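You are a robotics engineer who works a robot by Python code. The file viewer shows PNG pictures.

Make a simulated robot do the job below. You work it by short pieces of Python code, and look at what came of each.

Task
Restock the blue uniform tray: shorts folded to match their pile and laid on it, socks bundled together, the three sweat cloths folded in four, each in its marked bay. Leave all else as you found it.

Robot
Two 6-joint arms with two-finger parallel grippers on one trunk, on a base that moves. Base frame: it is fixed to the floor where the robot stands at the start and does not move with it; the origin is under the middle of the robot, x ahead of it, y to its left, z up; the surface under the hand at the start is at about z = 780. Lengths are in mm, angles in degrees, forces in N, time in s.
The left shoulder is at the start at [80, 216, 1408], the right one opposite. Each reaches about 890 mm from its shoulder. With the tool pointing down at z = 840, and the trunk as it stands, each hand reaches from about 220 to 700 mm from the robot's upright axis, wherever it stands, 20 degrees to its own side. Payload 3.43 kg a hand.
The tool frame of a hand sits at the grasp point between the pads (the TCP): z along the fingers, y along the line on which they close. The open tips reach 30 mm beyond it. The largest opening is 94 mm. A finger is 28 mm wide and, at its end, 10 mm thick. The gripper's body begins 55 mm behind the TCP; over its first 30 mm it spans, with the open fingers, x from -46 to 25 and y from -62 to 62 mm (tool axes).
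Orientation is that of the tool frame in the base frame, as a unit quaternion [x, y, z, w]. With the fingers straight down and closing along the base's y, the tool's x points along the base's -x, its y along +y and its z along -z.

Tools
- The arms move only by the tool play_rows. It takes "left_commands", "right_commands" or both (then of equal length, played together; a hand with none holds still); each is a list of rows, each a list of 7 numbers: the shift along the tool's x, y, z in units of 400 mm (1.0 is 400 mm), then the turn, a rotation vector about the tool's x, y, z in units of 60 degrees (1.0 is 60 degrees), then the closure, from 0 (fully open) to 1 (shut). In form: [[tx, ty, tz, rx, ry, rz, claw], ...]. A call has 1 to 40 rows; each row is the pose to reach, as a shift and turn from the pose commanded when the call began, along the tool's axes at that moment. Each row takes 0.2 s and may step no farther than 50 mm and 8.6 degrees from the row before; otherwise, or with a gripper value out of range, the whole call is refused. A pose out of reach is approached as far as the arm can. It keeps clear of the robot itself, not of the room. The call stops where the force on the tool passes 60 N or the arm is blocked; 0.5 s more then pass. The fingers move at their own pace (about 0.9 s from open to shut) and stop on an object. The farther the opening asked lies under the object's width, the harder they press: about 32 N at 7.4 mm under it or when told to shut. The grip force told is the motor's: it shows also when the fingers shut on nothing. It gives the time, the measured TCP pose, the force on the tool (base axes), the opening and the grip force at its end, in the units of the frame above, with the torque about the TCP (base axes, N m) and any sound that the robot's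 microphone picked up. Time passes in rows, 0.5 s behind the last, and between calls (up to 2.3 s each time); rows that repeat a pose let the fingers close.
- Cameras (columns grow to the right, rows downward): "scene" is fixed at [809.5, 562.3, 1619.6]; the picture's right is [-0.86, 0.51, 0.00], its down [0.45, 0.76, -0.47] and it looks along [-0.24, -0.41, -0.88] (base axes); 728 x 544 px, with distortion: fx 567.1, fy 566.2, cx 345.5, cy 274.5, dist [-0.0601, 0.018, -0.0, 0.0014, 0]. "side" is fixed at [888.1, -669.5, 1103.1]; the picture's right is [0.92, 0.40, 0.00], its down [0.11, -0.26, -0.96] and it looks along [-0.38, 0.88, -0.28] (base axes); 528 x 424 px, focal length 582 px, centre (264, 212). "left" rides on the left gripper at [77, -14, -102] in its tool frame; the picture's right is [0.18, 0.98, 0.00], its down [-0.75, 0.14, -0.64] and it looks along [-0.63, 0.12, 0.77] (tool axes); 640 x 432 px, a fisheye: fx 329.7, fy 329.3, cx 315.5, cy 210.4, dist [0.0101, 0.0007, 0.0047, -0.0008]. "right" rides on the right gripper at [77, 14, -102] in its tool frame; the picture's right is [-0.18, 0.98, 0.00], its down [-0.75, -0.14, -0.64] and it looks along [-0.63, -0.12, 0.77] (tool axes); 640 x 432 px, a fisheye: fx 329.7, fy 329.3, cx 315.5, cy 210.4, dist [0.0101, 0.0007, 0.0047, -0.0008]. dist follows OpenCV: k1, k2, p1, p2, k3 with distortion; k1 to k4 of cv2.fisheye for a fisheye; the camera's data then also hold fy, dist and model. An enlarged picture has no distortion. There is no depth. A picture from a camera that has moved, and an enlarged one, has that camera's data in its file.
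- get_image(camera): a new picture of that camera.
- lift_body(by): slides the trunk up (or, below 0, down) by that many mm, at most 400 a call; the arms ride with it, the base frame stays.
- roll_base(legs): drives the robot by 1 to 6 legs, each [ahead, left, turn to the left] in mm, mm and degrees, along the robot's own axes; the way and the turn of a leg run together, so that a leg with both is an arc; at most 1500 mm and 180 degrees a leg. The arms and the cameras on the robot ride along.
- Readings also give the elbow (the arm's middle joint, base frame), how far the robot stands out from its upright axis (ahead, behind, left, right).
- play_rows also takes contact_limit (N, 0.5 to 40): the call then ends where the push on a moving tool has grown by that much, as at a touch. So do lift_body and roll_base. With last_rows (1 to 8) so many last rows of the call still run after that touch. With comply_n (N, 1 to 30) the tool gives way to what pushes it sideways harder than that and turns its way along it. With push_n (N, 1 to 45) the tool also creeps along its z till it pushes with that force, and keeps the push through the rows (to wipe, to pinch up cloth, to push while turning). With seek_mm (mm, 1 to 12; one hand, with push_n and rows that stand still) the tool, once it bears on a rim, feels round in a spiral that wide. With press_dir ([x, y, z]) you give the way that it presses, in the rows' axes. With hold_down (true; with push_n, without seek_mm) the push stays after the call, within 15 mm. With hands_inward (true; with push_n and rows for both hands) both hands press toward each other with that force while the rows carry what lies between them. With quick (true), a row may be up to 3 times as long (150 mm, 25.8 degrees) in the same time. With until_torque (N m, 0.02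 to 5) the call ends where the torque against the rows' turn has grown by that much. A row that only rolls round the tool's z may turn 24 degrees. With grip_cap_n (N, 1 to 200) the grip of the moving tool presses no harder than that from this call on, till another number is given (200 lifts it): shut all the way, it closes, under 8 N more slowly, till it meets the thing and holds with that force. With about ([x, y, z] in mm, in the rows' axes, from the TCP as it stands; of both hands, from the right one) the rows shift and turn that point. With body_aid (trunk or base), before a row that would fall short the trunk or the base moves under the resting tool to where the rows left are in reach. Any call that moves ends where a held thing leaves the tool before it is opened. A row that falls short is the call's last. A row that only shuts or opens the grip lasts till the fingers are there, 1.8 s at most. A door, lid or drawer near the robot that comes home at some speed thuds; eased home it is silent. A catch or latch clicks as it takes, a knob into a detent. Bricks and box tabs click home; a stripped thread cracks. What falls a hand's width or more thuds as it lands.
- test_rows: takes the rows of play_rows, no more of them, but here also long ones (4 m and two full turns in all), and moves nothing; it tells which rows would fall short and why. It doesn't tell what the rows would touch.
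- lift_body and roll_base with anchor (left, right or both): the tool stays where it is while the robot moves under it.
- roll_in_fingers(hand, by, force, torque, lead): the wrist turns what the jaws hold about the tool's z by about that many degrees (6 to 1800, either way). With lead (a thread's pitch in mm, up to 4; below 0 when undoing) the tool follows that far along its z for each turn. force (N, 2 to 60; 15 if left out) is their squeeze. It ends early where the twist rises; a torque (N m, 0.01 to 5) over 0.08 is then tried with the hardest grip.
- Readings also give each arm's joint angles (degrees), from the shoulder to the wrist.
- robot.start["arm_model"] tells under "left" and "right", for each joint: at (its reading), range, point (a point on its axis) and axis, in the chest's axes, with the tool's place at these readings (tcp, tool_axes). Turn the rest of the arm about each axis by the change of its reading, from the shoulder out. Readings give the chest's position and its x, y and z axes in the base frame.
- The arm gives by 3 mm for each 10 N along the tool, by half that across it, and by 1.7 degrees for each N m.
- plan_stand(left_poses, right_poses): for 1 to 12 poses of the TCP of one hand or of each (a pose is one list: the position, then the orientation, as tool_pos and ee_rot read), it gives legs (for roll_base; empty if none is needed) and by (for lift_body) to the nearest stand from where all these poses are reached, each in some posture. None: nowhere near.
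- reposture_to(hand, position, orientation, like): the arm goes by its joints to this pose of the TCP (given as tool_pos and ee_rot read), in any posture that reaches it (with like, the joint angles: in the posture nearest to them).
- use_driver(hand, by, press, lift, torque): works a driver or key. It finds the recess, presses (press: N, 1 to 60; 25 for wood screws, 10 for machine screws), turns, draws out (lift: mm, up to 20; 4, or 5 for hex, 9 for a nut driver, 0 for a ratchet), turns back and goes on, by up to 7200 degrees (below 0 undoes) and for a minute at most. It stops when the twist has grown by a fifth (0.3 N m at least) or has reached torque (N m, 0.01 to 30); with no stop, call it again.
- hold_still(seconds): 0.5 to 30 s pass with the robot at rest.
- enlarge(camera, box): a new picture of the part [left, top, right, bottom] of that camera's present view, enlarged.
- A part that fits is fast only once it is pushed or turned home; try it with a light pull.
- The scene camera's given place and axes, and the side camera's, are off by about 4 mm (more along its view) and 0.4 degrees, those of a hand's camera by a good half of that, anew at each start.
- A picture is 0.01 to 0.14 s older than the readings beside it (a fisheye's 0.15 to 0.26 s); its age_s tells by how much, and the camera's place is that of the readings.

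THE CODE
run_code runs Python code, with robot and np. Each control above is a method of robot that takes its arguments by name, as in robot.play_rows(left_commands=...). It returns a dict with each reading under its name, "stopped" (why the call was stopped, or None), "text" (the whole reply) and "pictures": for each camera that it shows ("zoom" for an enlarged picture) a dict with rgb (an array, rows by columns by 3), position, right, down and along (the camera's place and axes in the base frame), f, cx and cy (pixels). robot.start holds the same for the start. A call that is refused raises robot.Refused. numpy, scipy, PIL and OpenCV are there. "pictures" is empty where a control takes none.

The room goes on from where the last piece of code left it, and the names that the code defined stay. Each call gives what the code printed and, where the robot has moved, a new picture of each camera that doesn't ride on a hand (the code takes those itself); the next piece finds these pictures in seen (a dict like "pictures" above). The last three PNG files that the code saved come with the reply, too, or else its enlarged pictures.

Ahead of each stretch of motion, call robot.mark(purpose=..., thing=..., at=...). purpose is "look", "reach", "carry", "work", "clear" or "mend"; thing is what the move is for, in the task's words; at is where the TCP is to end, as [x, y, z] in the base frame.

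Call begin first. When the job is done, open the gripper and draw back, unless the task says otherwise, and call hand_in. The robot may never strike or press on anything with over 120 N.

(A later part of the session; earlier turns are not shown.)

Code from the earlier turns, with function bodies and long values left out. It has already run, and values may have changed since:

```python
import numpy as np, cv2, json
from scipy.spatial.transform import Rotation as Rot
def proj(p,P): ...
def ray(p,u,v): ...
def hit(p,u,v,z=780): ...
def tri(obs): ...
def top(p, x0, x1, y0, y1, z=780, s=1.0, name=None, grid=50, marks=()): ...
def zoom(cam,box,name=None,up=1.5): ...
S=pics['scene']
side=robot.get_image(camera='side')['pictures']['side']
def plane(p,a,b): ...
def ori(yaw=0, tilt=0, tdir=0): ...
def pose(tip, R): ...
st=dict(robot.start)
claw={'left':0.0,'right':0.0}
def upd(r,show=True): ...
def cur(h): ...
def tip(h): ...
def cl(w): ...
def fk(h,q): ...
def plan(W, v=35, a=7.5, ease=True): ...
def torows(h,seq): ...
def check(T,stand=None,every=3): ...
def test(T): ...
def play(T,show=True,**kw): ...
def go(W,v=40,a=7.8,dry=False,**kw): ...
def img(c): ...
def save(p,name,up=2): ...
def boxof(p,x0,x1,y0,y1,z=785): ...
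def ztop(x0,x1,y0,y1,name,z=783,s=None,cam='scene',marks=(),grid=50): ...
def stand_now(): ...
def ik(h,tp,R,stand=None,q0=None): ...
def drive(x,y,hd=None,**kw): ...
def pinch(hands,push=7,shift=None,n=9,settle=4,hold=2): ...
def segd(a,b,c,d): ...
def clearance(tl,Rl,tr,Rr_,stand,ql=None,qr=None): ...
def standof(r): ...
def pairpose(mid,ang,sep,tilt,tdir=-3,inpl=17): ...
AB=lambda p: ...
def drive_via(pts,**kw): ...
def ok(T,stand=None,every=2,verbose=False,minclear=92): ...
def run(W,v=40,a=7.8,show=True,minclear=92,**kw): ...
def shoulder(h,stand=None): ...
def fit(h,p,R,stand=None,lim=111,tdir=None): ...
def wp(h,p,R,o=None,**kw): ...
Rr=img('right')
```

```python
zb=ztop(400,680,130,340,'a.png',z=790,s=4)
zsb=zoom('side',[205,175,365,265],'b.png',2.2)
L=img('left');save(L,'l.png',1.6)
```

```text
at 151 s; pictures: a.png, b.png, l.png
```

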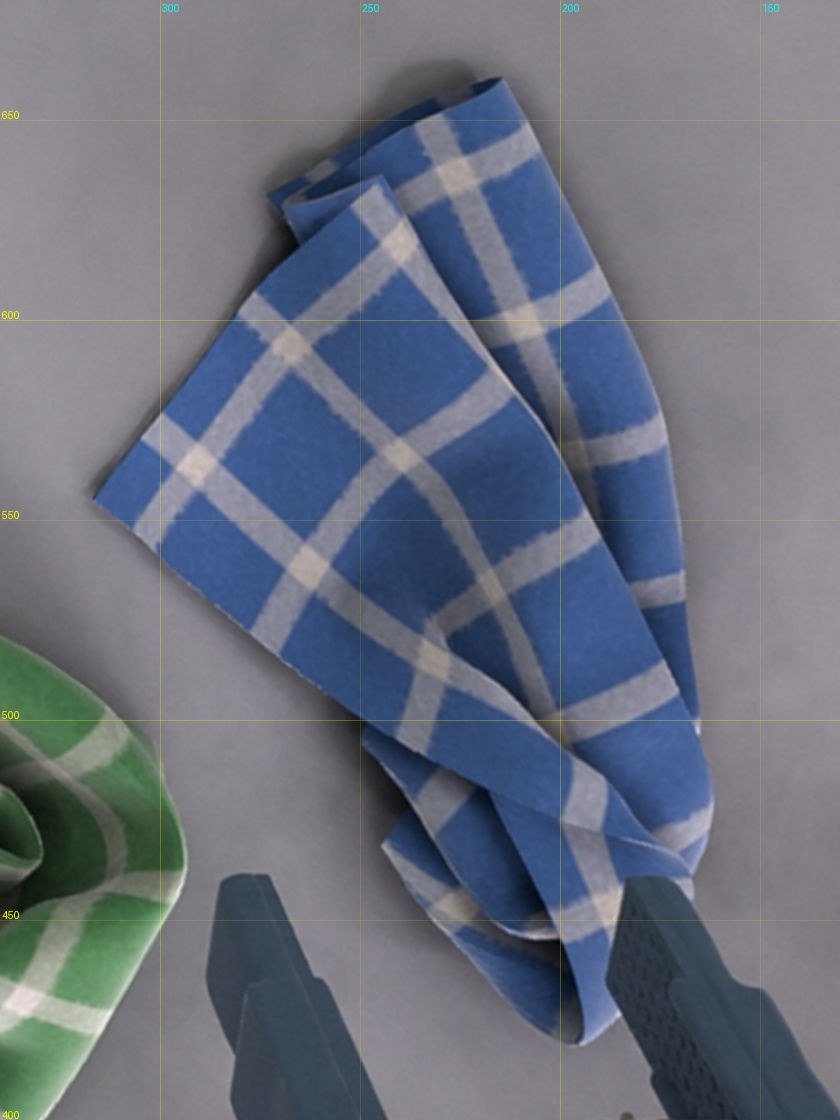

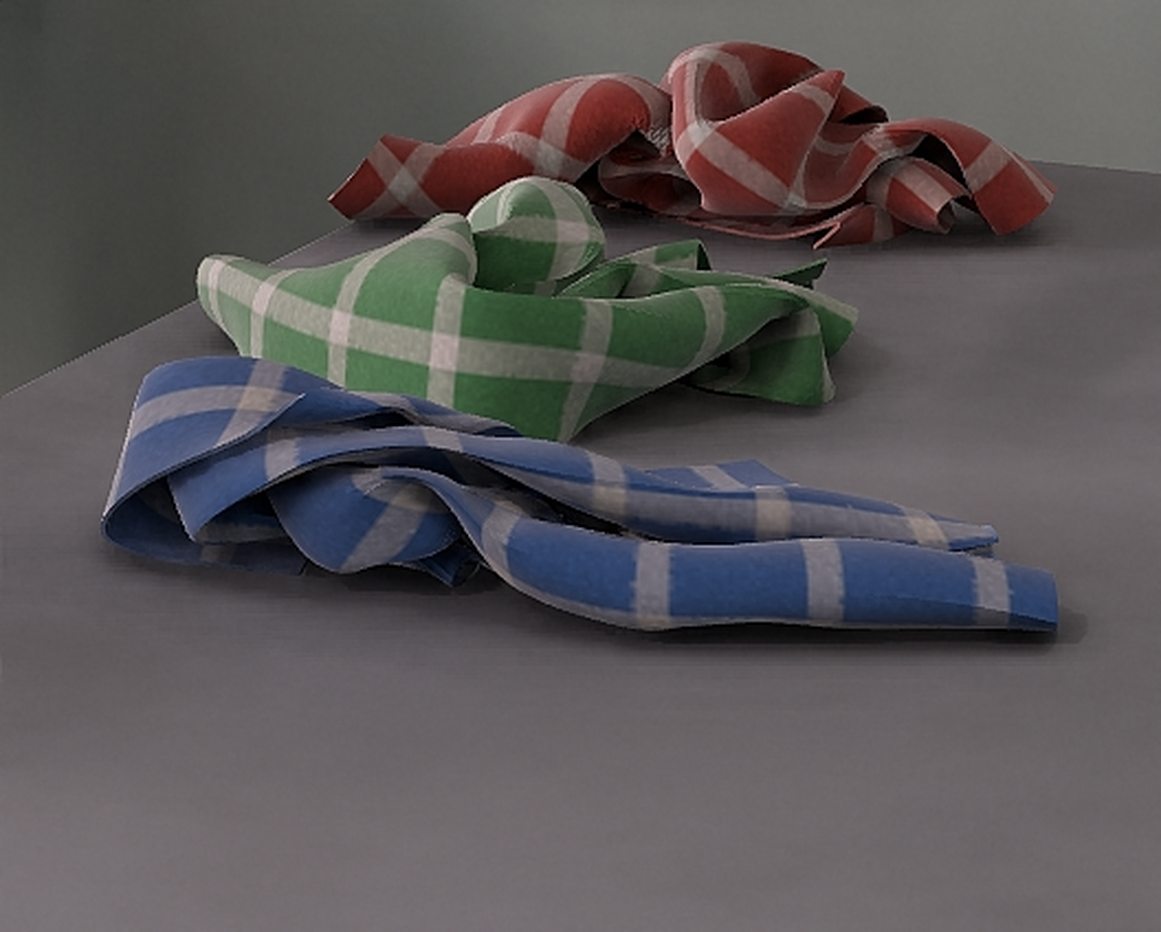

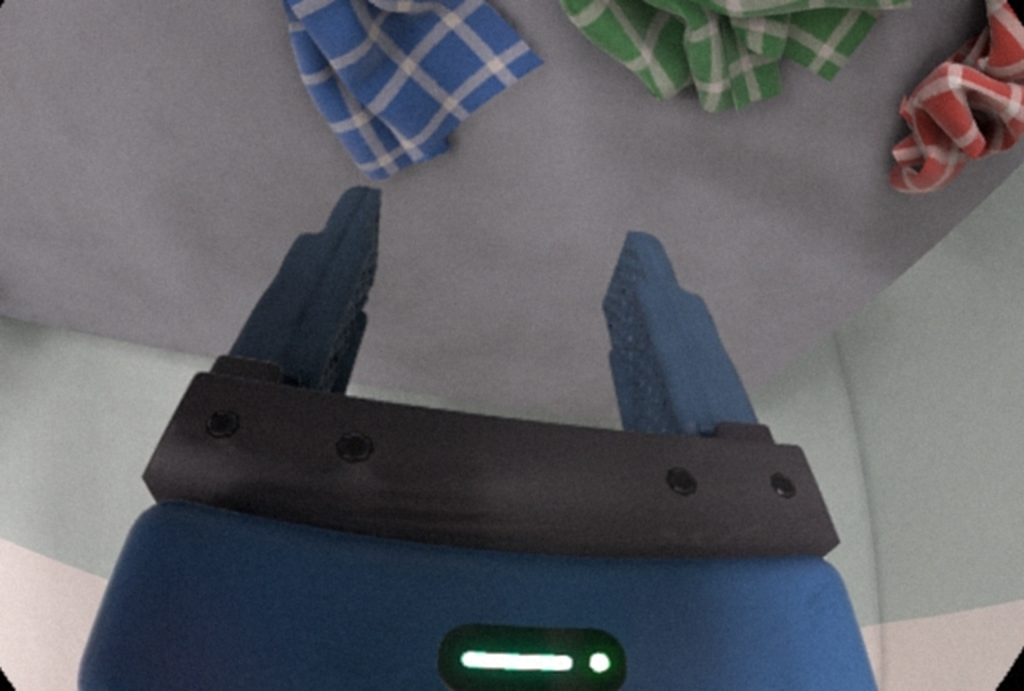

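```python
uC,vC=proj(zb,np.array([556,316.5,790.]))
C1,e=tri([(zb,float(uC),float(vC)),(zsb,757/2.2,460/2.2),(L,543/1.6,62/1.6)]); print(C1,e)
robot.mark(purpose='reach',thing='blue sweat cloth (corner)',at=[558,301,813])
W={'left':[wp('left',[545,300,880],ori(2),50),([558,301,830],ori(4),42),([558,301,808],ori(4),42)],
   'right':[wp('right',[465,-515,880],ori(-3,15,87),50,lim=108),wp('right',[500,-400,935],ori(20),50,lim=108),wp('right',[530,-280,945],ori(45),50,lim=108)]}
run(W)
L=img('left');save(L,'l.png',1.5)
```

```text
[551.7 315.3 784.8] [2.629798812842571, 1.8442475958876747, 2.285974276791315]
t 153.6 stopped: None | base [79.3, -112.3, -0.7] chest z 1392.0
   left tip [558.3 301.  808.3] F [1.5, 0.7, 0.2] w 43.4 g 0.0 q [27.6, 13.7, 0.0, 82.0, 0.0, -95.8, -22.9]
   right tip [ 529.2 -279.6  945. ] F [-1.8, -1.6, 0.9] w 50.2 g 0.2 q [-8.6, -2.4, 0.0, 125.6, -0.2, -107.4, -37.4]
at 154 s; pictures: scene, side, l.png
```

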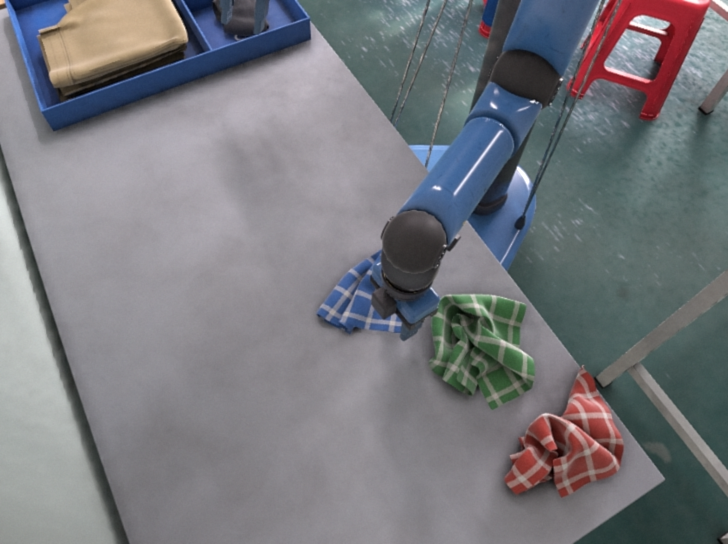

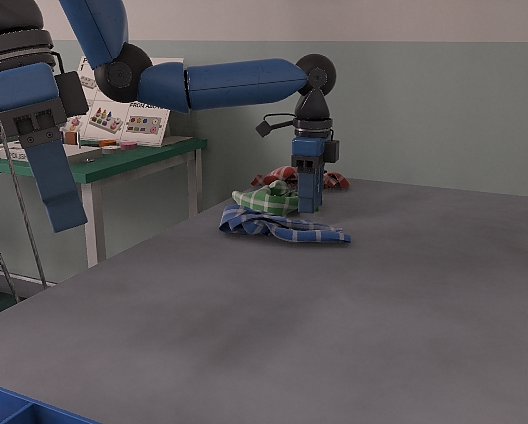

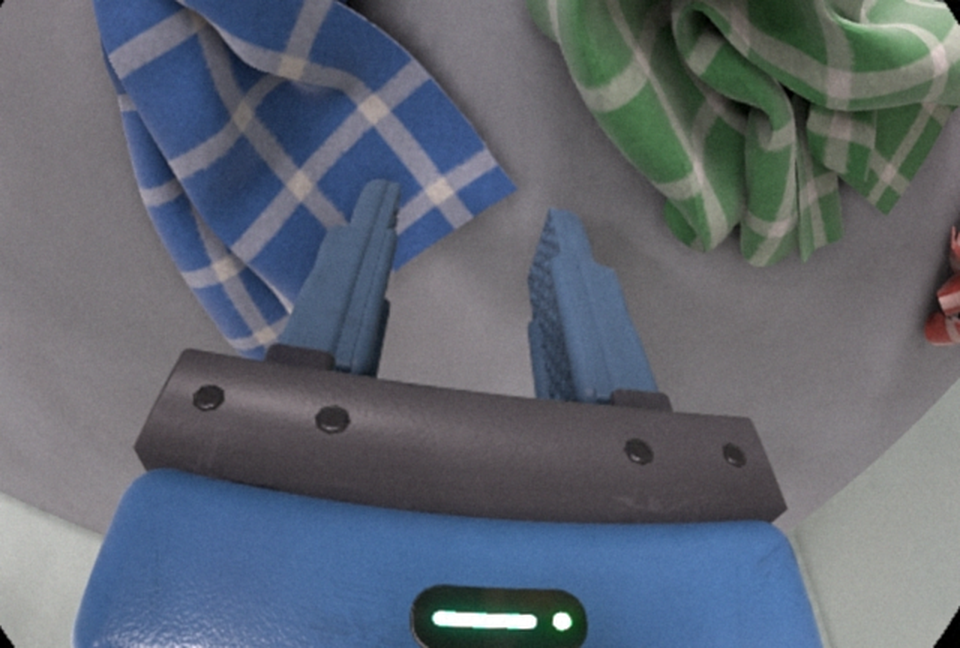

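```python
print(hit(L,516/1.5,188/1.5,784),hit(L,438/1.5,191/1.5,784),tri([(zb,float(uC),float(vC)),(L,516/1.5,188/1.5)]))
c=hit(L,516/1.5,188/1.5,784)
run({'left':[([c[0]+1,c[1]-15,784.5],None,None)]},v=12)
r=pinch(['left'],7,None,n=8,settle=3,hold=2)
L=img('left');save(L,'l.png',1.3)
```

```text
[549.7 315.  784. ] [557.6 289.3 784. ] (array([552.2, 314.7, 780.1]), [1.385024545894101, 1.3850245458939787])
t 154.6 stopped: None | base [79.3, -112.3, -0.7] chest z 1392.0
   left tip [550.9 300.1 784.2] F [0.4, 1.1, 1.8] w 43.4 g 0.1 q [27.9, 12.7, 0.0, 79.0, 0.0, -91.8, -23.3]
   right tip [ 529.1 -279.7  944.9] F [-1.8, -1.7, 0.8] w 50.2 g 0.0 q [-8.5, -2.4, 0.0, 125.6, -0.1, -107.4, -37.4]
t 159.2 stopped: None | base [79.3, -112.3, -0.7] chest z 1392.0
   left tip [551.1 300.3 781.2] F [-0.1, -1.3, 6.3] w 2.4 g 31.9 q [27.9, 12.9, 0.0, 78.1, -0.1, -91.2, -23.3]
   right tip [ 528.5 -280.2  944.9] F [-2.0, -1.7, 0.7] w 50.2 g 0.0 q [-8.5, -2.4, 0.0, 125.6, -0.1, -107.4, -37.4]
at 159 s; pictures: scene, side, l.png
```

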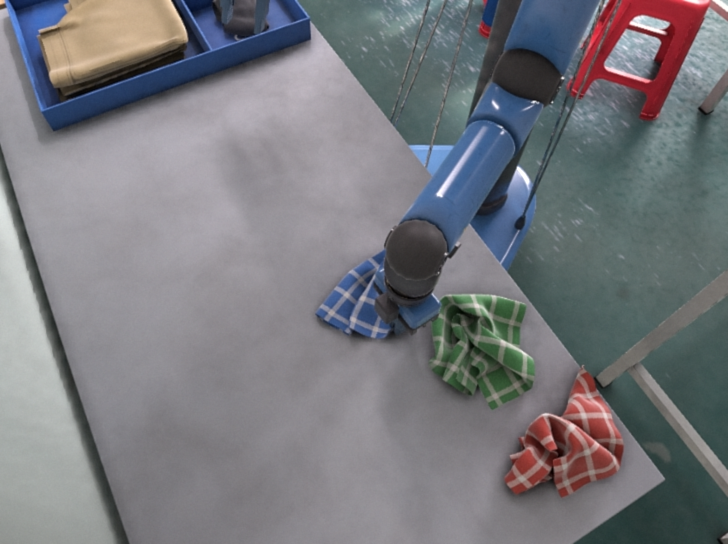

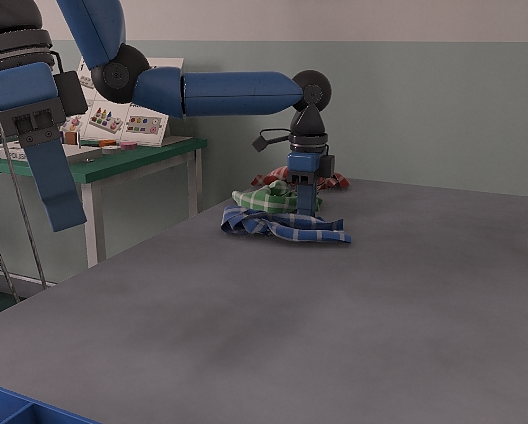

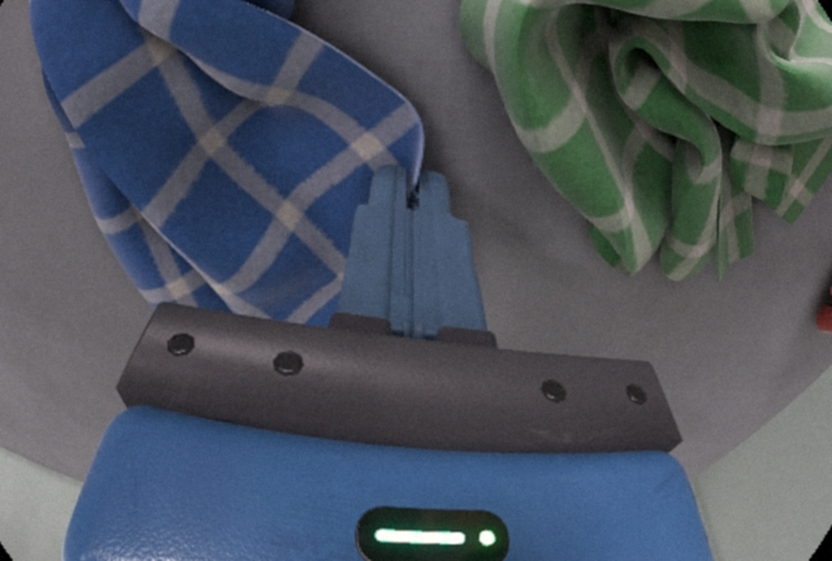

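```python
robot.mark(purpose='work',thing='blue sweat cloth (shake out)',at=[600,40,1220])
W={'left':[wp('left',[560,270,880],ori(-5)),wp('left',[590,170,1010],ori(-45),tdir=0),wp('left',[630,40,1090],ori(-90),tdir=0)]}
print([np.degrees(np.arccos(-w[1].apply([0,0,1])[2])).round() for w in W['left']])
run(W,v=38)
upd(robot.lift_body(by=110))
zh=zoom('scene',[200,0,480,300],'a.png',1.5)
zsh=zoom('side',[120,0,480,380],'b.png',1.8)
```

```text
code44:4: RuntimeWarning: invalid value encountered in arccos
  print([np.degrees(np.arccos(-w[1].apply([0,0,1])[2])).round() for w in W['left']])
[np.float64(nan), np.float64(24.0), np.float64(34.0)]
t 163.0 stopped: None | base [79.3, -112.3, -0.7] chest z 1392.0
   left tip [ 629.9   39.7 1087. ] F [0.2, 1.3, -0.6] w 2.4 g 31.7 q [-9.7, 13.4, 0.0, 130.2, -6.0, -109.8, -83.2]
   right tip [ 529.1 -279.9  944.7] F [-1.8, -1.6, 0.6] w 50.2 g 0.0 q [-8.5, -2.4, 0.0, 125.6, -0.1, -107.4, -37.4]
t 165.3 stopped: None | base [79.3, -112.3, -0.7] chest z 1502.0
   left tip [ 629.4   40.2 1196.7] F [1.5, 3.1, -1.3] w 2.4 g 31.9 q [-9.7, 13.3, 0.0, 130.2, -6.0, -109.7, -83.1]
   right tip [ 529.  -280.2 1054. ] F [-1.2, -2.4, -0.8] w 50.2 g 0.0 q [-8.4, -2.5, 0.0, 125.5, -0.1, -107.2, -37.4]
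at 168 s; pictures: scene, side, a.png, b.png
```

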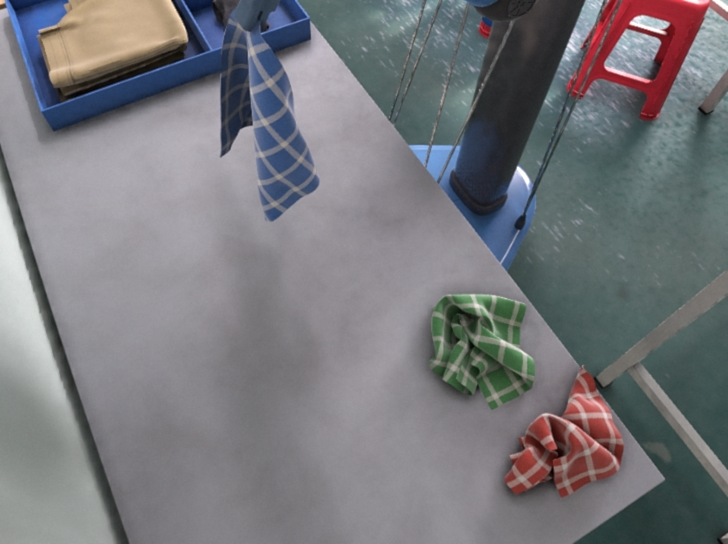

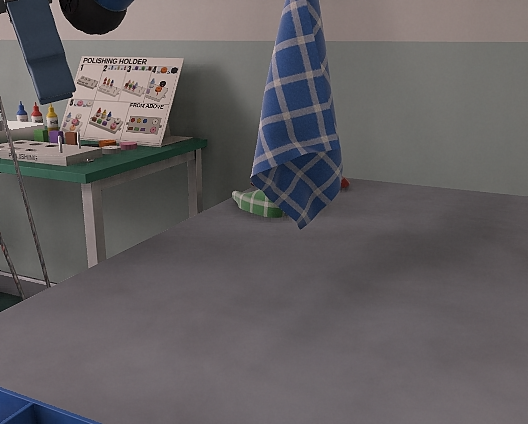

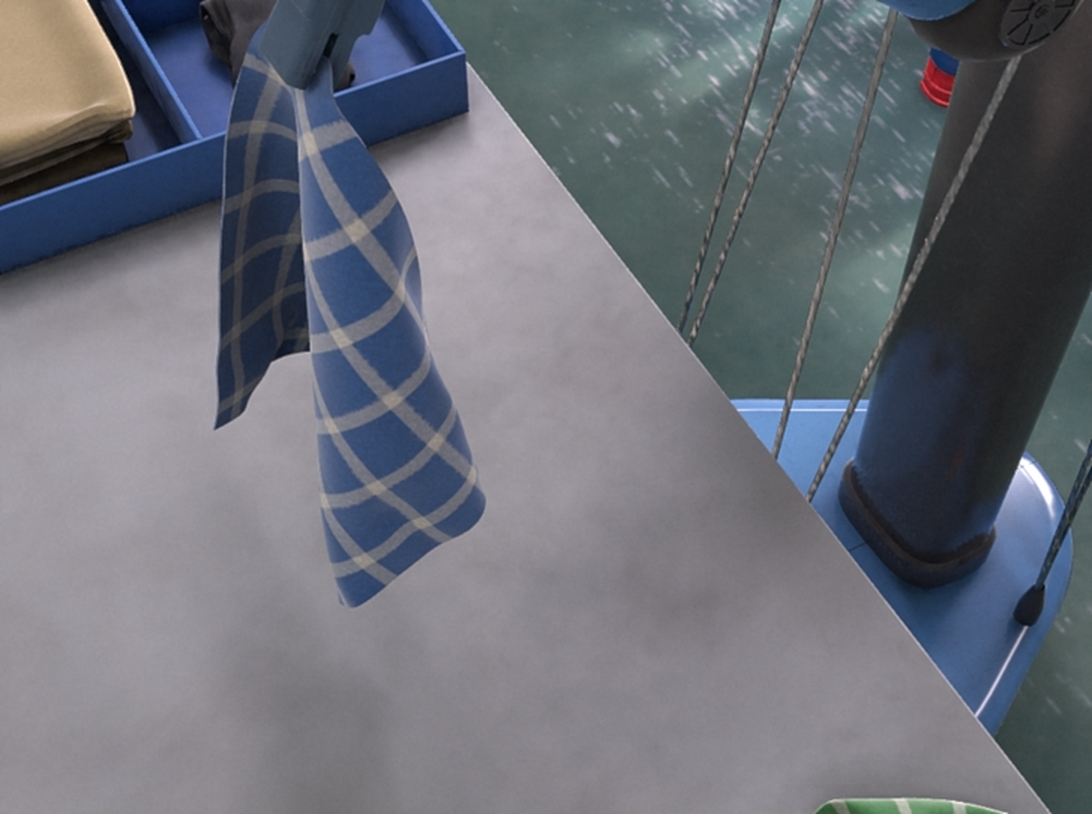

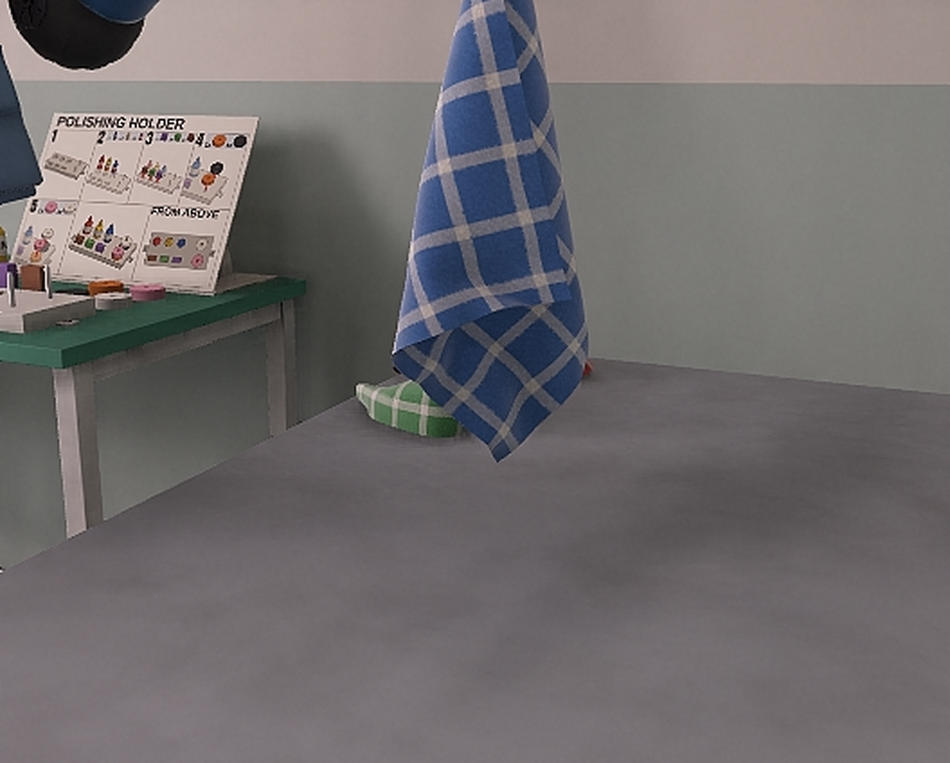

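```python
C2,e=tri([(zh,215/1.5,430/1.5),(zsh,571/1.8,299/1.8)]); print('C2',C2,e)
for a,b in [((232,404),(543,277)),((235,330),(536,216)),((236,270),(524,149)),((270,362),(497,307))]:
    print(tri([(zh,a[0]/1.5,a[1]/1.5),(zsh,b[0]/1.8,b[1]/1.8)]))
print('len',np.linalg.norm(C2-tip('left')))
z2=zoom('scene',[205,60,285,170],'a.png',1.4)
z3s=zoom('side',[240,90,360,200],'b.png',1.6)
Rr=img('right');save(Rr,'r.png',1.2)
```

```text
C2 [696.5   1.5 979.3] [2.207832875667928, 2.2078328756676022]
(array([681.4,  -1.2, 991.1]), [4.16420452354936, 4.164204523549466])
(array([ 672.6,   -8. , 1029.8]), [1.636767985463406, 1.636767985463492])
(array([ 664.2,   -7.4, 1067.8]), [1.449393694413263, 1.449393694413342])
(array([654.7, -25.8, 978. ]), [2.7893477038615684, 2.789347703861453])
len 230.78589849977
at 168 s; pictures: a.png, b.png, r.png
```

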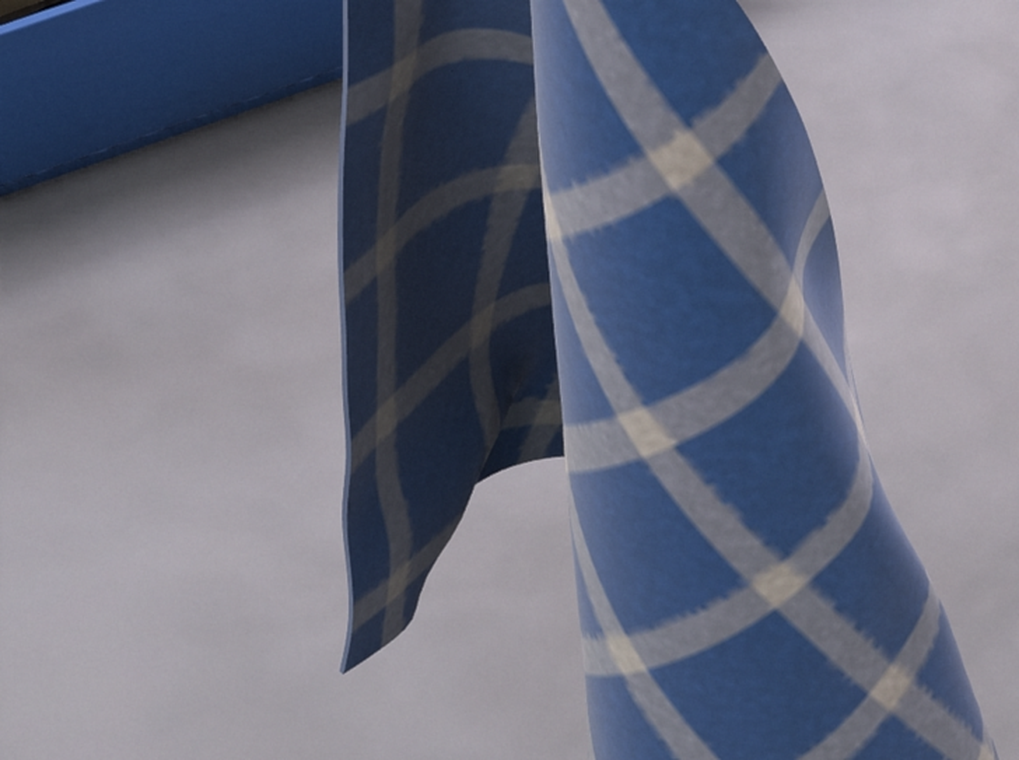

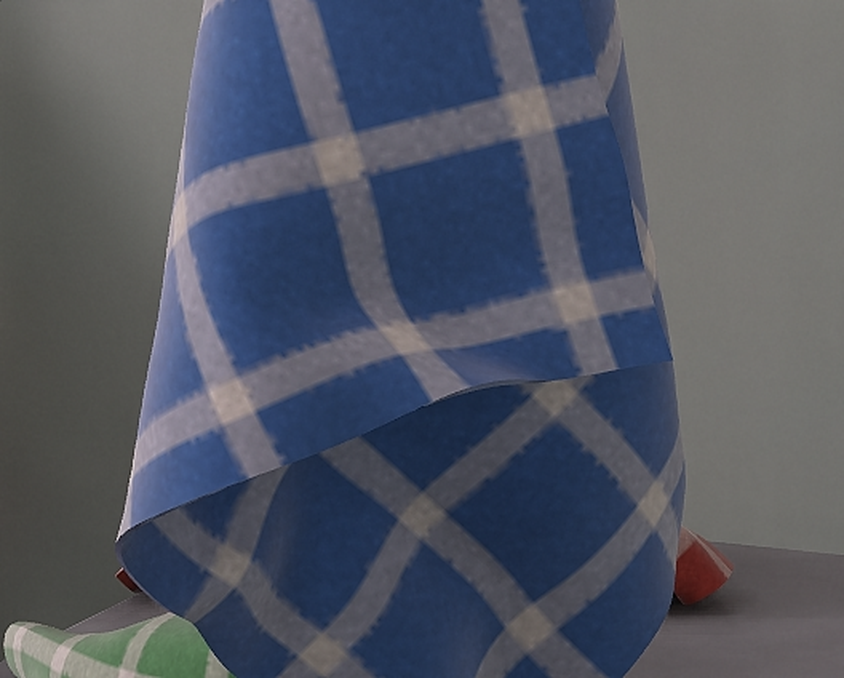

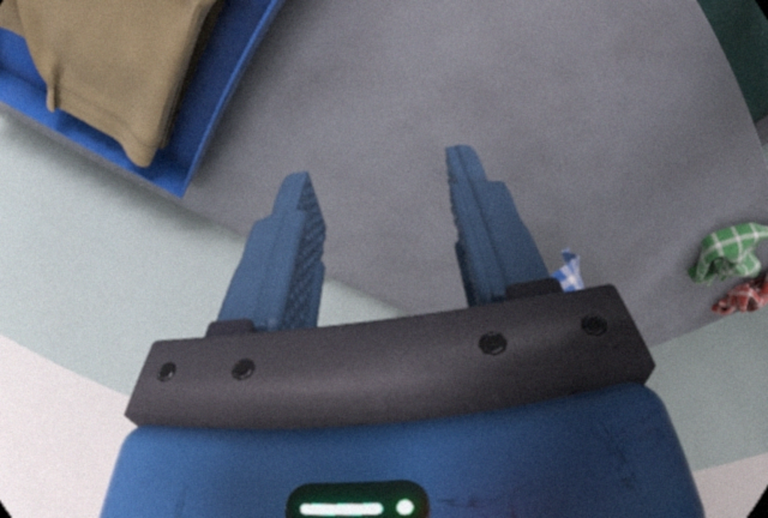

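```python
def hdir(az,pitch,roll=0):
    # tool z toward azimuth az, pitched down by pitch; closing axis level, camera underneath (roll 0)
    a,p=np.radians(az),np.radians(pitch); z=np.array([np.cos(a)*np.cos(p),np.sin(a)*np.cos(p),-np.sin(p)]); y=np.array([-np.sin(a),np.cos(a),0]); x=np.cross(y,z)
    return Rot.from_matrix(np.c_[x,y,z])*Rot.from_euler('z',roll,degrees=True)
print(hdir(90,0).as_matrix())
for rot,t,td in[(-85,34,-85),(-85,45,-85),(-85,40,-50),(-85,36,-30),(-80,50,-80)]:
    print(rot,t,td,ik('left',[590,-15,1185],ori(-90+rot,t,td),None,st['left_joint angles'])[:2])
for az,pt in[(100,10),(100,25),(90,15),(110,20)]:
    print(az,pt,ik('right',[560,-90,968],hdir(az,pt),None,[0,10,0,70,60,-90,-60])[:2])
```

```text
[[ 0. -1.  0.]
 [ 0.  0.  1.]
 [-1.  0.  0.]]
-85 34 -85 (array([   2.2,   17. ,    0. ,  114.1,   41.8, -115. , -151.2]), 44.2267832763695)
-85 45 -85 (array([   7.1,   16.9,    0. ,  112.5,   53.3, -115. , -150.5]), 17.54110968110872)
-85 40 -50 (array([   0.6,    8.7,    0. ,  130.2,   31.2, -107.9, -156.9]), 1.9888866598446987e-05)
-85 36 -30 (array([  -8.1,    7.5,    0. ,  134.4,   12.9, -107.4, -158.6]), 9.868255036845954e-07)
-80 50 -80 (array([   9.5,   15.1,    0. ,  114.5,   56.6, -113.5, -147.1]), 0.00029146613721927787)
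100 10 (array([  -2.2,   22. ,    0. ,   42.3,   77.3,  -93.1, -116.8]), 1.185206457722125e-11)
100 25 (array([  -4.6,   15.5,    0. ,   63.7,   64.3,  -90.8, -102.3]), 2.266327632690933e-06)
90 15 (array([  -2.5,   11. ,    0. ,   62.7,   76.1,  -84.1, -105.3]), 5.717587715837839e-11)
110 20 (array([  -4.5,   25.7,    0. ,   44.3,   65.6,  -97.3, -114.4]), 5.3321769788791175e-08)
at 168 s; pictures: none, as the robot has not moved
```

```python
robot.mark(purpose='reach',thing='blue sweat cloth (second corner)',at=[565,-115,985])
W={'left':[([610,15,1192],ori(-132,36,-22),None),([590,-15,1185],ori(-175,40,-50),None)],
   'right':[([555,-245,1015],hdir(65,45),65),([572,-200,985],hdir(95,18),70)]}
run(W,v=30,a=6.5)
def look_hang(up=1.5):
    global zh,zsh
    t=tip('left'); P=np.array([t+[dx,dy,dz] for dx in(-110,110) for dy in(-130,110) for dz in(-60,-340)])
    out=[]
    for cam,base,name in(('scene',S,'a.png'),('side',side,'b.png')):
        u,v=proj(base,P); H,Wd=base['rgb'].shape[:2]
        out.append(zoom(cam,[int(max(0,u.min())),int(max(0,v.min())),int(min(Wd,u.max())),int(min(H,v.max()))],name,up if cam=='scene' else up*1.3))
    zh,zsh=out
look_hang(1.5)
Rr=img('right');save(Rr,'r.png',1.5)
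```

```text
t 170.8 stopped: None | base [79.3, -112.3, -0.7] chest z 1502.0
   left tip [ 590.3  -15.1 1185.4] F [-0.2, 1.7, 0.8] w 2.4 g 32.2 q [0.4, 9.1, 0.0, 130.2, 31.0, -108.4, -156.7]
   right tip [ 572.4 -199.8  986.4] F [-2.6, -3.3, 2.2] w 69.2 g 0.2 q [11.5, 16.6, 0.0, 60.6, 68.4, -101.7, -108.0]
at 174 s; pictures: scene, side, a.png, b.png, r.png
```

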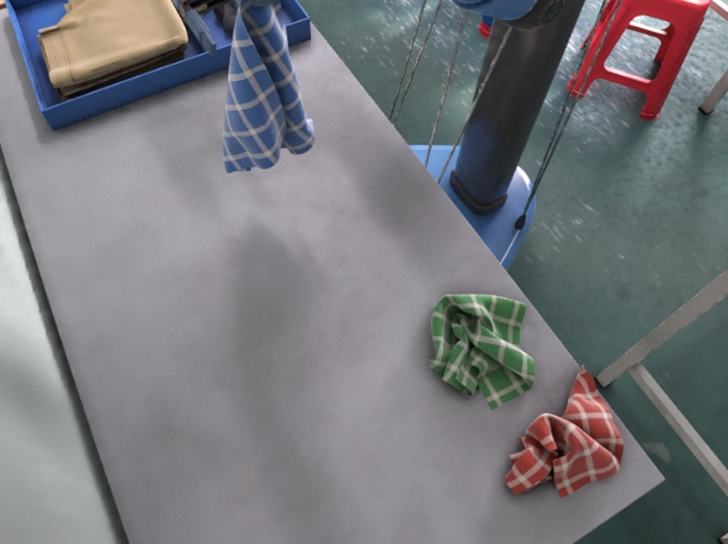

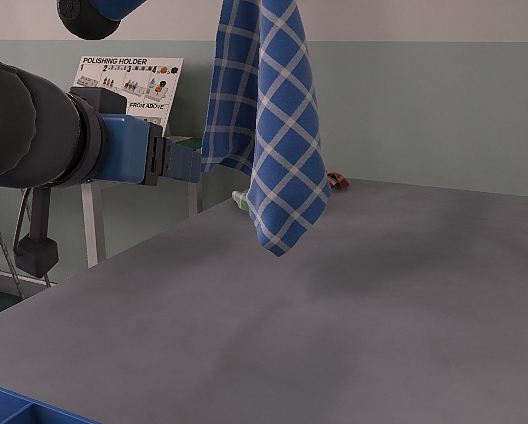

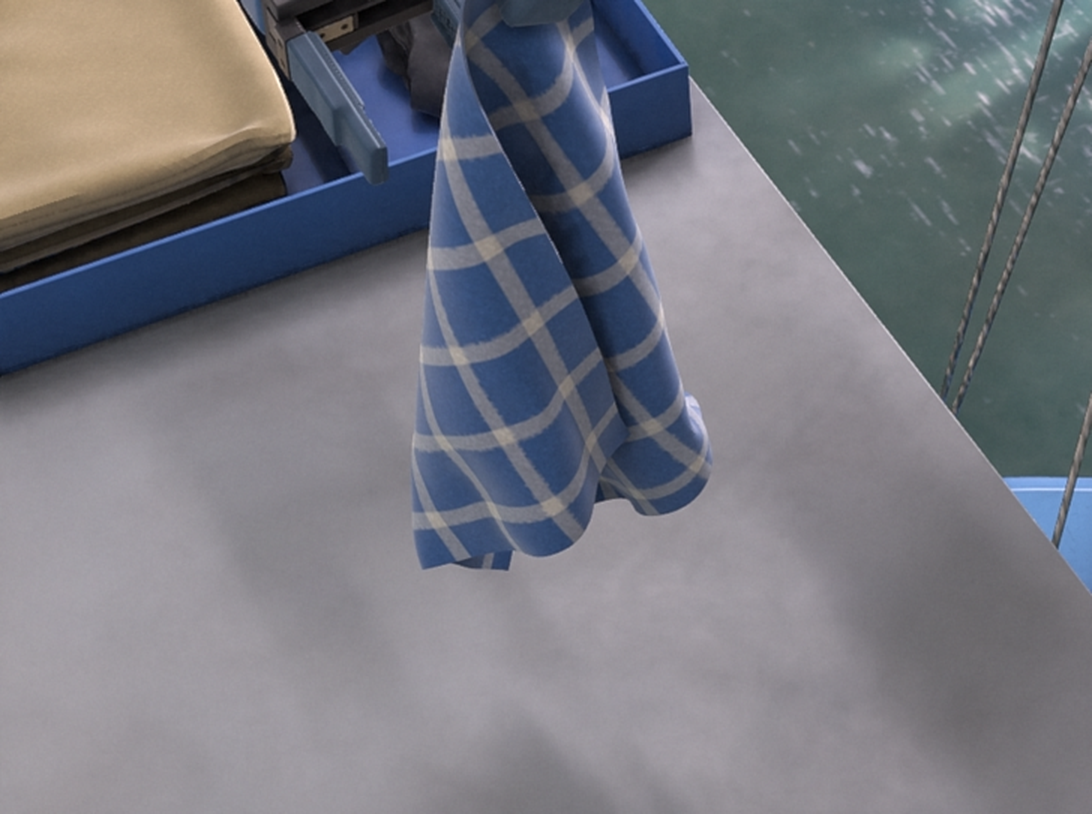

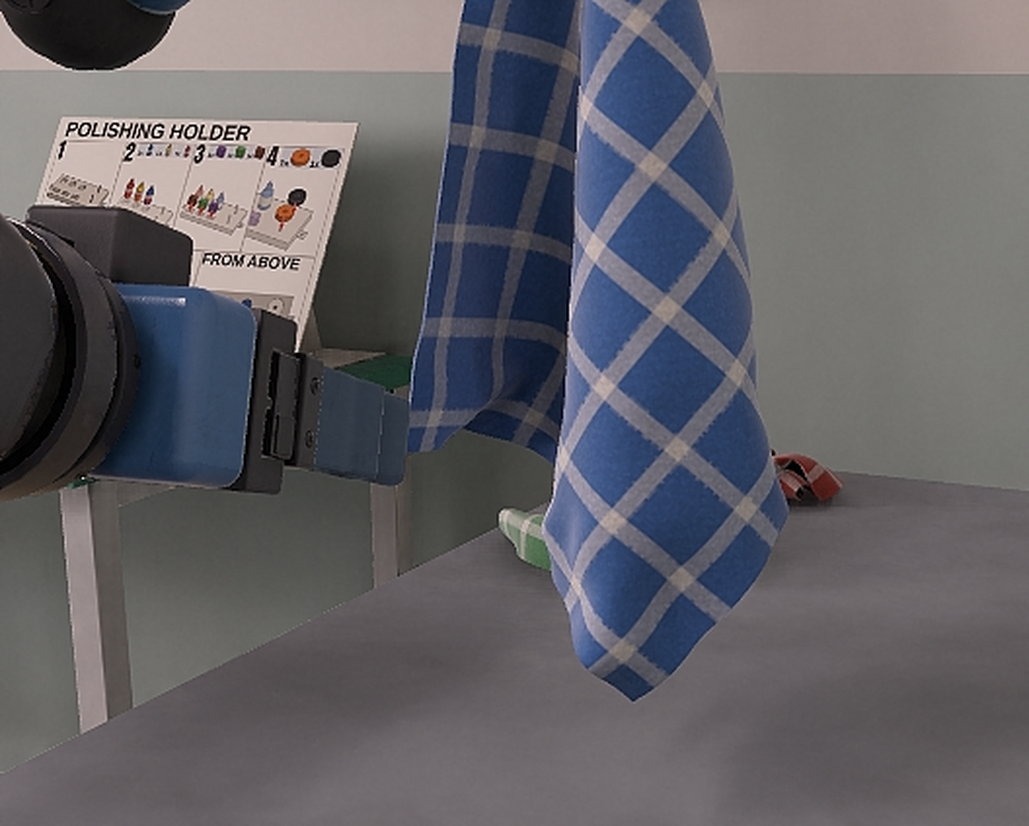

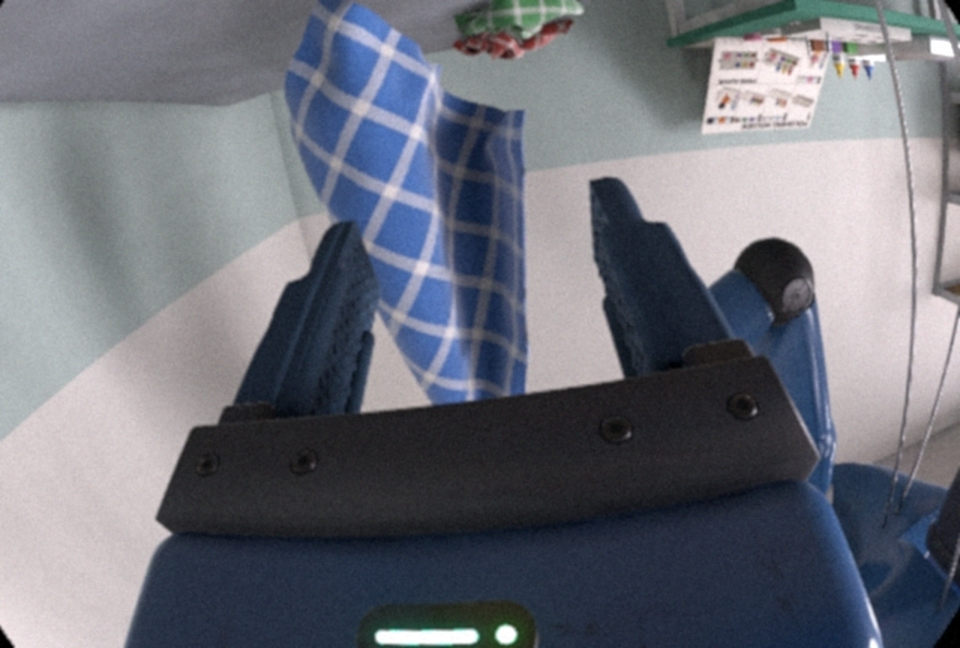

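```python
k=1.95
C2,e=tri([(zsh,408/k,453/k),(Rr,525/1.5,111/1.5)]); print('C2',C2,e)
for a,b in [((430,418),(513,131)),((443,326),(507,189)),((457,232),(509,241)),((497,332),(472,175)),((555,462),(443,93))]:
    print(tri([(zsh,a[0]/k,a[1]/k),(Rr,b[0]/1.5,b[1]/1.5)]))
print('C3',tri([(zsh,634/k,701/k),(zh,508/1.5,571/1.5)]))
```

```text
C2 [529.8 -45.7 947.8] [0.6527745753176075, 0.6527745753176328]
(array([537.3, -37.3, 960.6]), [1.0964371856564459, 1.0964371856563526])
(array([545.5, -35.8, 998.6]), [3.417814637115724, 3.4178146371156233])
(array([ 548. ,  -24.2, 1036.2]), [4.50212805935363, 4.502128059353448])
(array([564.1, -19. , 991.2]), [7.338714356309355, 7.338714356309198])
(array([575.3,  10.8, 930.2]), [5.588805978991766, 5.588805978991768])
C3 (array([636.5, -44.2, 848.4]), [1.2523469789827069, 1.2523469789825716])
at 174 s; pictures: none, as the robot has not moved
```

```python
g=np.array([548,-27,961.]);Rg=hdir(60,10); ax=Rg.apply([0,0,1])
run({'right':[(g-ax*95,hdir(66,12),52),(g-ax*45,Rg,44),(g,Rg,44)]},v=28,show=False)
Rr=img('right');save(Rr,'r0.png',1.1)
def shut(hands,n=3,hold=2,w=0):
    T={h:[(cur(h)[0],cur(h)[1],claw[h]+(cl(w)-claw[h])*(i+1)/n) for i in range(n)]+[(cur(h)[0],cur(h)[1],cl(w))]*hold for h in hands}
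    return play(T)
shut(['right'])
Rr=img('right');save(Rr,'r.png',1.1)
```

```text
t 188.5 stopped: None | base [79.3, -112.3, -0.7] chest z 1502.0
   left tip [ 589.8  -15.1 1185.4] F [0.4, 0.7, 1.5] w 2.4 g 32.5 q [0.4, 9.0, 0.0, 130.3, 30.9, -108.4, -156.6]
   right tip [548.4 -26.8 960.8] F [-5.1, -4.4, 2.2] w 6.4 g 7.7 q [-21.4, -5.6, 0.0, 77.2, 96.7, -38.8, -106.8]
at 190 s; pictures: scene, side, r0.png, r.png
```

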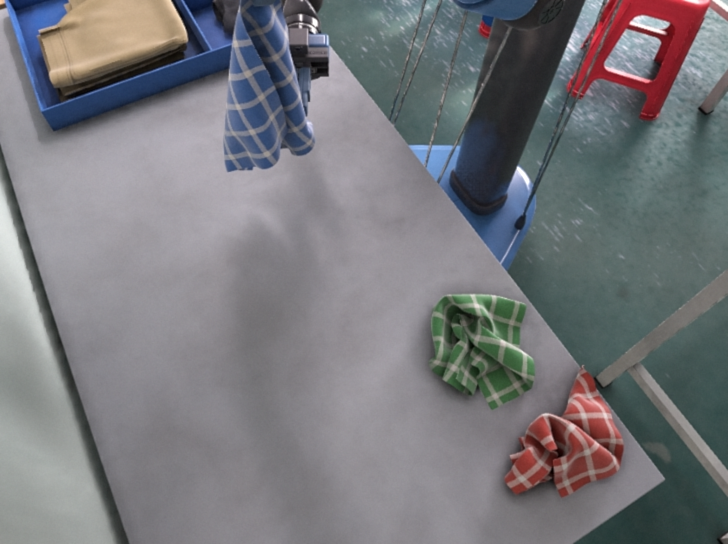

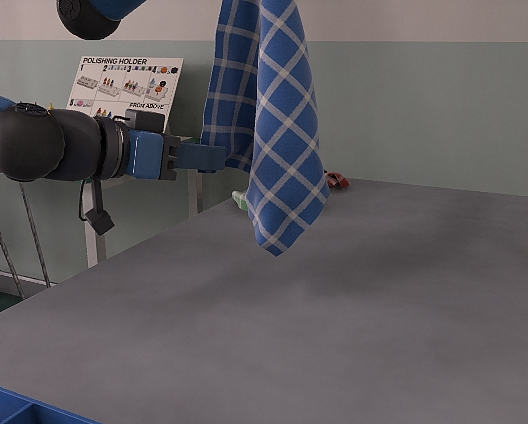

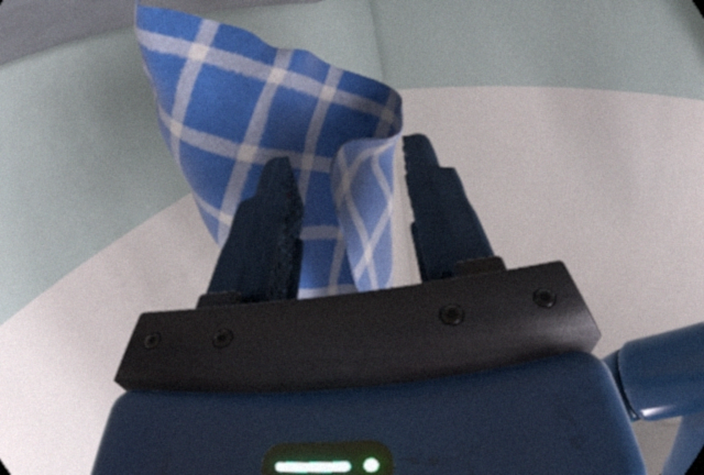

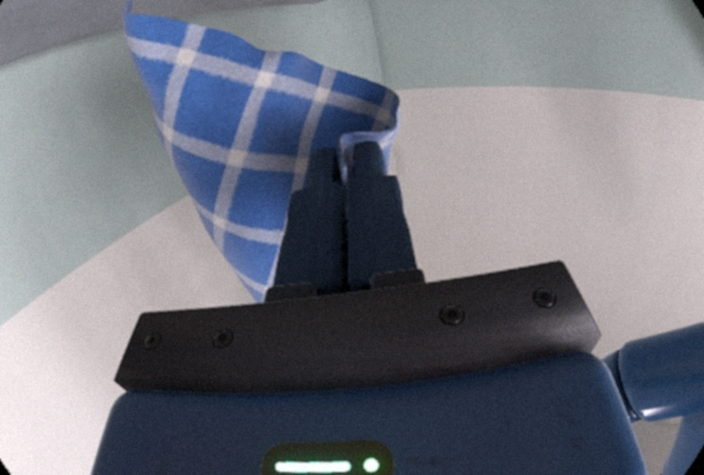

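```python
from scipy.spatial.transform import Slerp
def sheet(inl,inr,fwd,yaw=0):
    Rf=Rot.from_euler('z',yaw,degrees=True)*Rot.from_rotvec([0,-np.radians(fwd),0])
    return Rf*ori(-90,inl,-90),Rf*ori(90,inr,90)
def level(mid1,sep1,RL1,RR1,n=4,lift=15):
    tl,tr=tip('left'),tip('right'); m0=(tl+tr)/2; s0=np.linalg.norm(tr-tl); u0=(tr-tl)/s0; u1=np.array([0,-1.,0]); om=np.arccos(u0@u1)
    SL=Slerp([0,1],Rot.concatenate([cur('left')[1],RL1]));SR=Slerp([0,1],Rot.concatenate([cur('right')[1],RR1])); W={'left':[],'right':[]}
    for f in np.arange(1,n+1)/n:
        u=(np.sin((1-f)*om)*u0+np.sin(f*om)*u1)/np.sin(om); m=m0+(np.array(mid1)-m0)*f+[0,0,lift*np.sin(np.pi*f)]; s=s0+(sep1-s0)*f-14*np.sin(np.pi*f)
        W['left'].append(wp('left',m-u*s/2,SL(f),lim=112));W['right'].append(wp('right',m+u*s/2,SR(f),lim=112))
    return W
RL1,RR1=sheet(28,8,26)
W=level([500,-111,1062],222,RL1,RR1)
T=plan(W,v=28,a=7); print(ok(T,verbose=True,every=3))
```

```text
0 [   1.     8.5    0.   130.8   31.2 -108.7 -153.7] [ -19.7   -7.3    0.    81.5   88.9  -39.7 -101.1] 311.0
3 [   3.6    4.9    0.   133.7   32.  -109.3 -135.9] [-12.3 -13.5   0.  102.8  53.9 -52.6 -79.3] 305.0
6 [   4.9   -1.2    0.   134.9   31.5 -106.2 -119.6] [-10.  -15.2   0.  118.1  32.3 -68.8 -72.4] 295.0
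9 [   4.9   -8.8    0.   133.8   30.3  -99.3 -104.4] [-12.9 -14.3   0.  128.3  14.3 -83.5 -71.9] 286.0
12 [  2.8 -14.9   0.  130.9  29.  -91.  -91.8] [-18.3 -12.6   0.  133.3   0.1 -93.7 -74.2] 277.0
True
at 190 s; pictures: none, as the robot has not moved
```

```python
robot.mark(purpose='work',thing='blue sweat cloth (spread)',at=[500,0,1090])
play(T)
zh=zoom('scene',[170,0,430,220],'a.png',1.3)
```

```text
t 193.6 stopped: None | base [79.3, -112.3, -0.7] chest z 1502.0
   left tip [ 501.     0.1 1061.2] F [0.6, 1.5, 2.0] w 2.4 g 32.2 q [2.9, -15.0, 0.0, 130.8, 29.1, -90.5, -92.1]
   right tip [ 500.2 -222.2 1061.6] F [-2.2, -0.1, -0.8] w 6.4 g 7.1 q [-18.1, -12.6, 0.0, 133.3, 0.2, -93.6, -74.4]
at 195 s; pictures: scene, side, a.png
```

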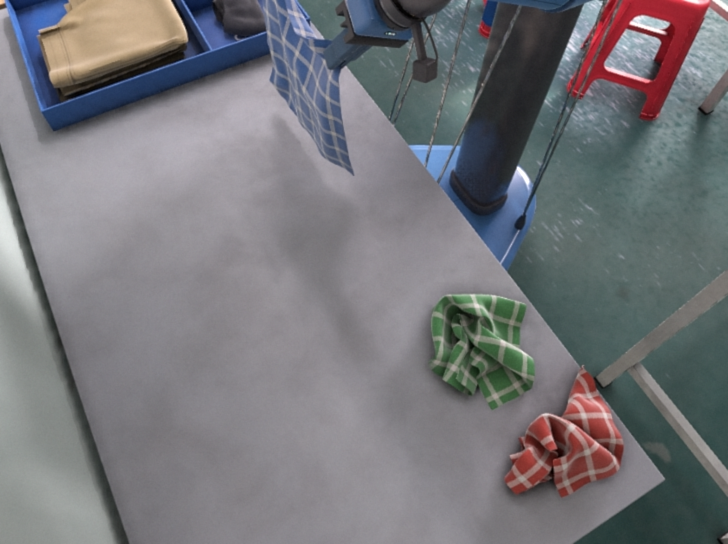

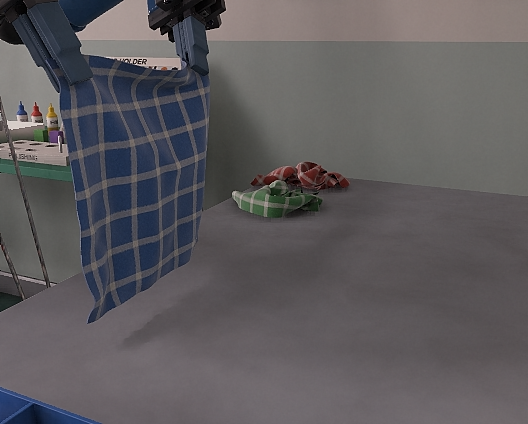

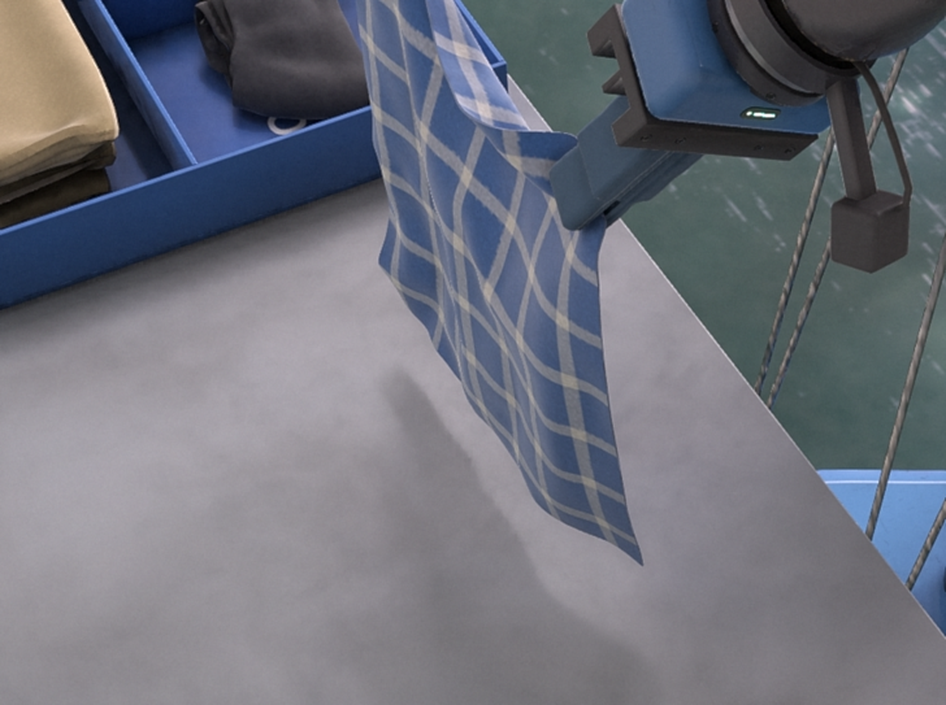

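```python
b1=tri([(zh,643/1.3,567/1.3),(side,198,240)]);b2=tri([(zh,378/1.3,263/1.3),(side,88,324)]);print(b1,b2,np.linalg.norm(b1[0]-b2[0]))
Lh=1061.5-(b1[0][2]+b2[0][2])/2; print('hang',Lh)
def pair(x,z,sep,fwd,inl=28,inr=8,y=-111,o=None,yaw=0):
    RL_,RR_=sheet(inl,inr,fwd,yaw); u=np.array([-np.sin(np.radians(yaw)),np.cos(np.radians(yaw)),0]); m=np.array([x,y,z])
    return wp('left',m+u*sep/2,RL_,o,lim=112),wp('right',m-u*sep/2,RR_,o,lim=112)
def pairs(lst):
    P=[pair(*a[0],**a[1]) if isinstance(a[0],tuple) else pair(*a) for a in lst]; return {'left':[p[0] for p in P],'right':[p[1] for p in P]}
robot.mark(purpose='work',thing='blue sweat cloth (first fold)',at=[520,0,820])
zt=781+Lh
run(pairs([(515,zt-4,226,20),(560,zt-24,226,16),(610,zt-62,226,14),(665,zt-112,226,12)]),v=26)
z1=ztop(440,740,-290,70,'a.png',z=782,s=2.8)
```

```text
(array([480.2,  29.5, 825.3]), [1.4802542362809756, 1.4802542362808693]) (array([ 507.7, -250.2,  830.1]), [3.2733697493053673, 3.2733697493055023]) 281.12392108211844
hang 233.80565684420776
t 198.5 stopped: None | base [79.4, -112.3, -0.7] chest z 1502.0
   left tip [664.4   2.4 903.2] F [0.0, -0.3, 1.8] w 2.4 g 32.0 q [2.0, 17.0, 0.0, 68.8, 29.0, -76.3, -98.9]
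   right tip [ 663.8 -223.9  902.2] F [-0.1, -1.4, -0.7] w 6.4 g 7.0 q [-9.7, 17.3, 0.0, 72.7, 6.4, -76.8, -82.6]
at 200 s; pictures: scene, side, a.png
```

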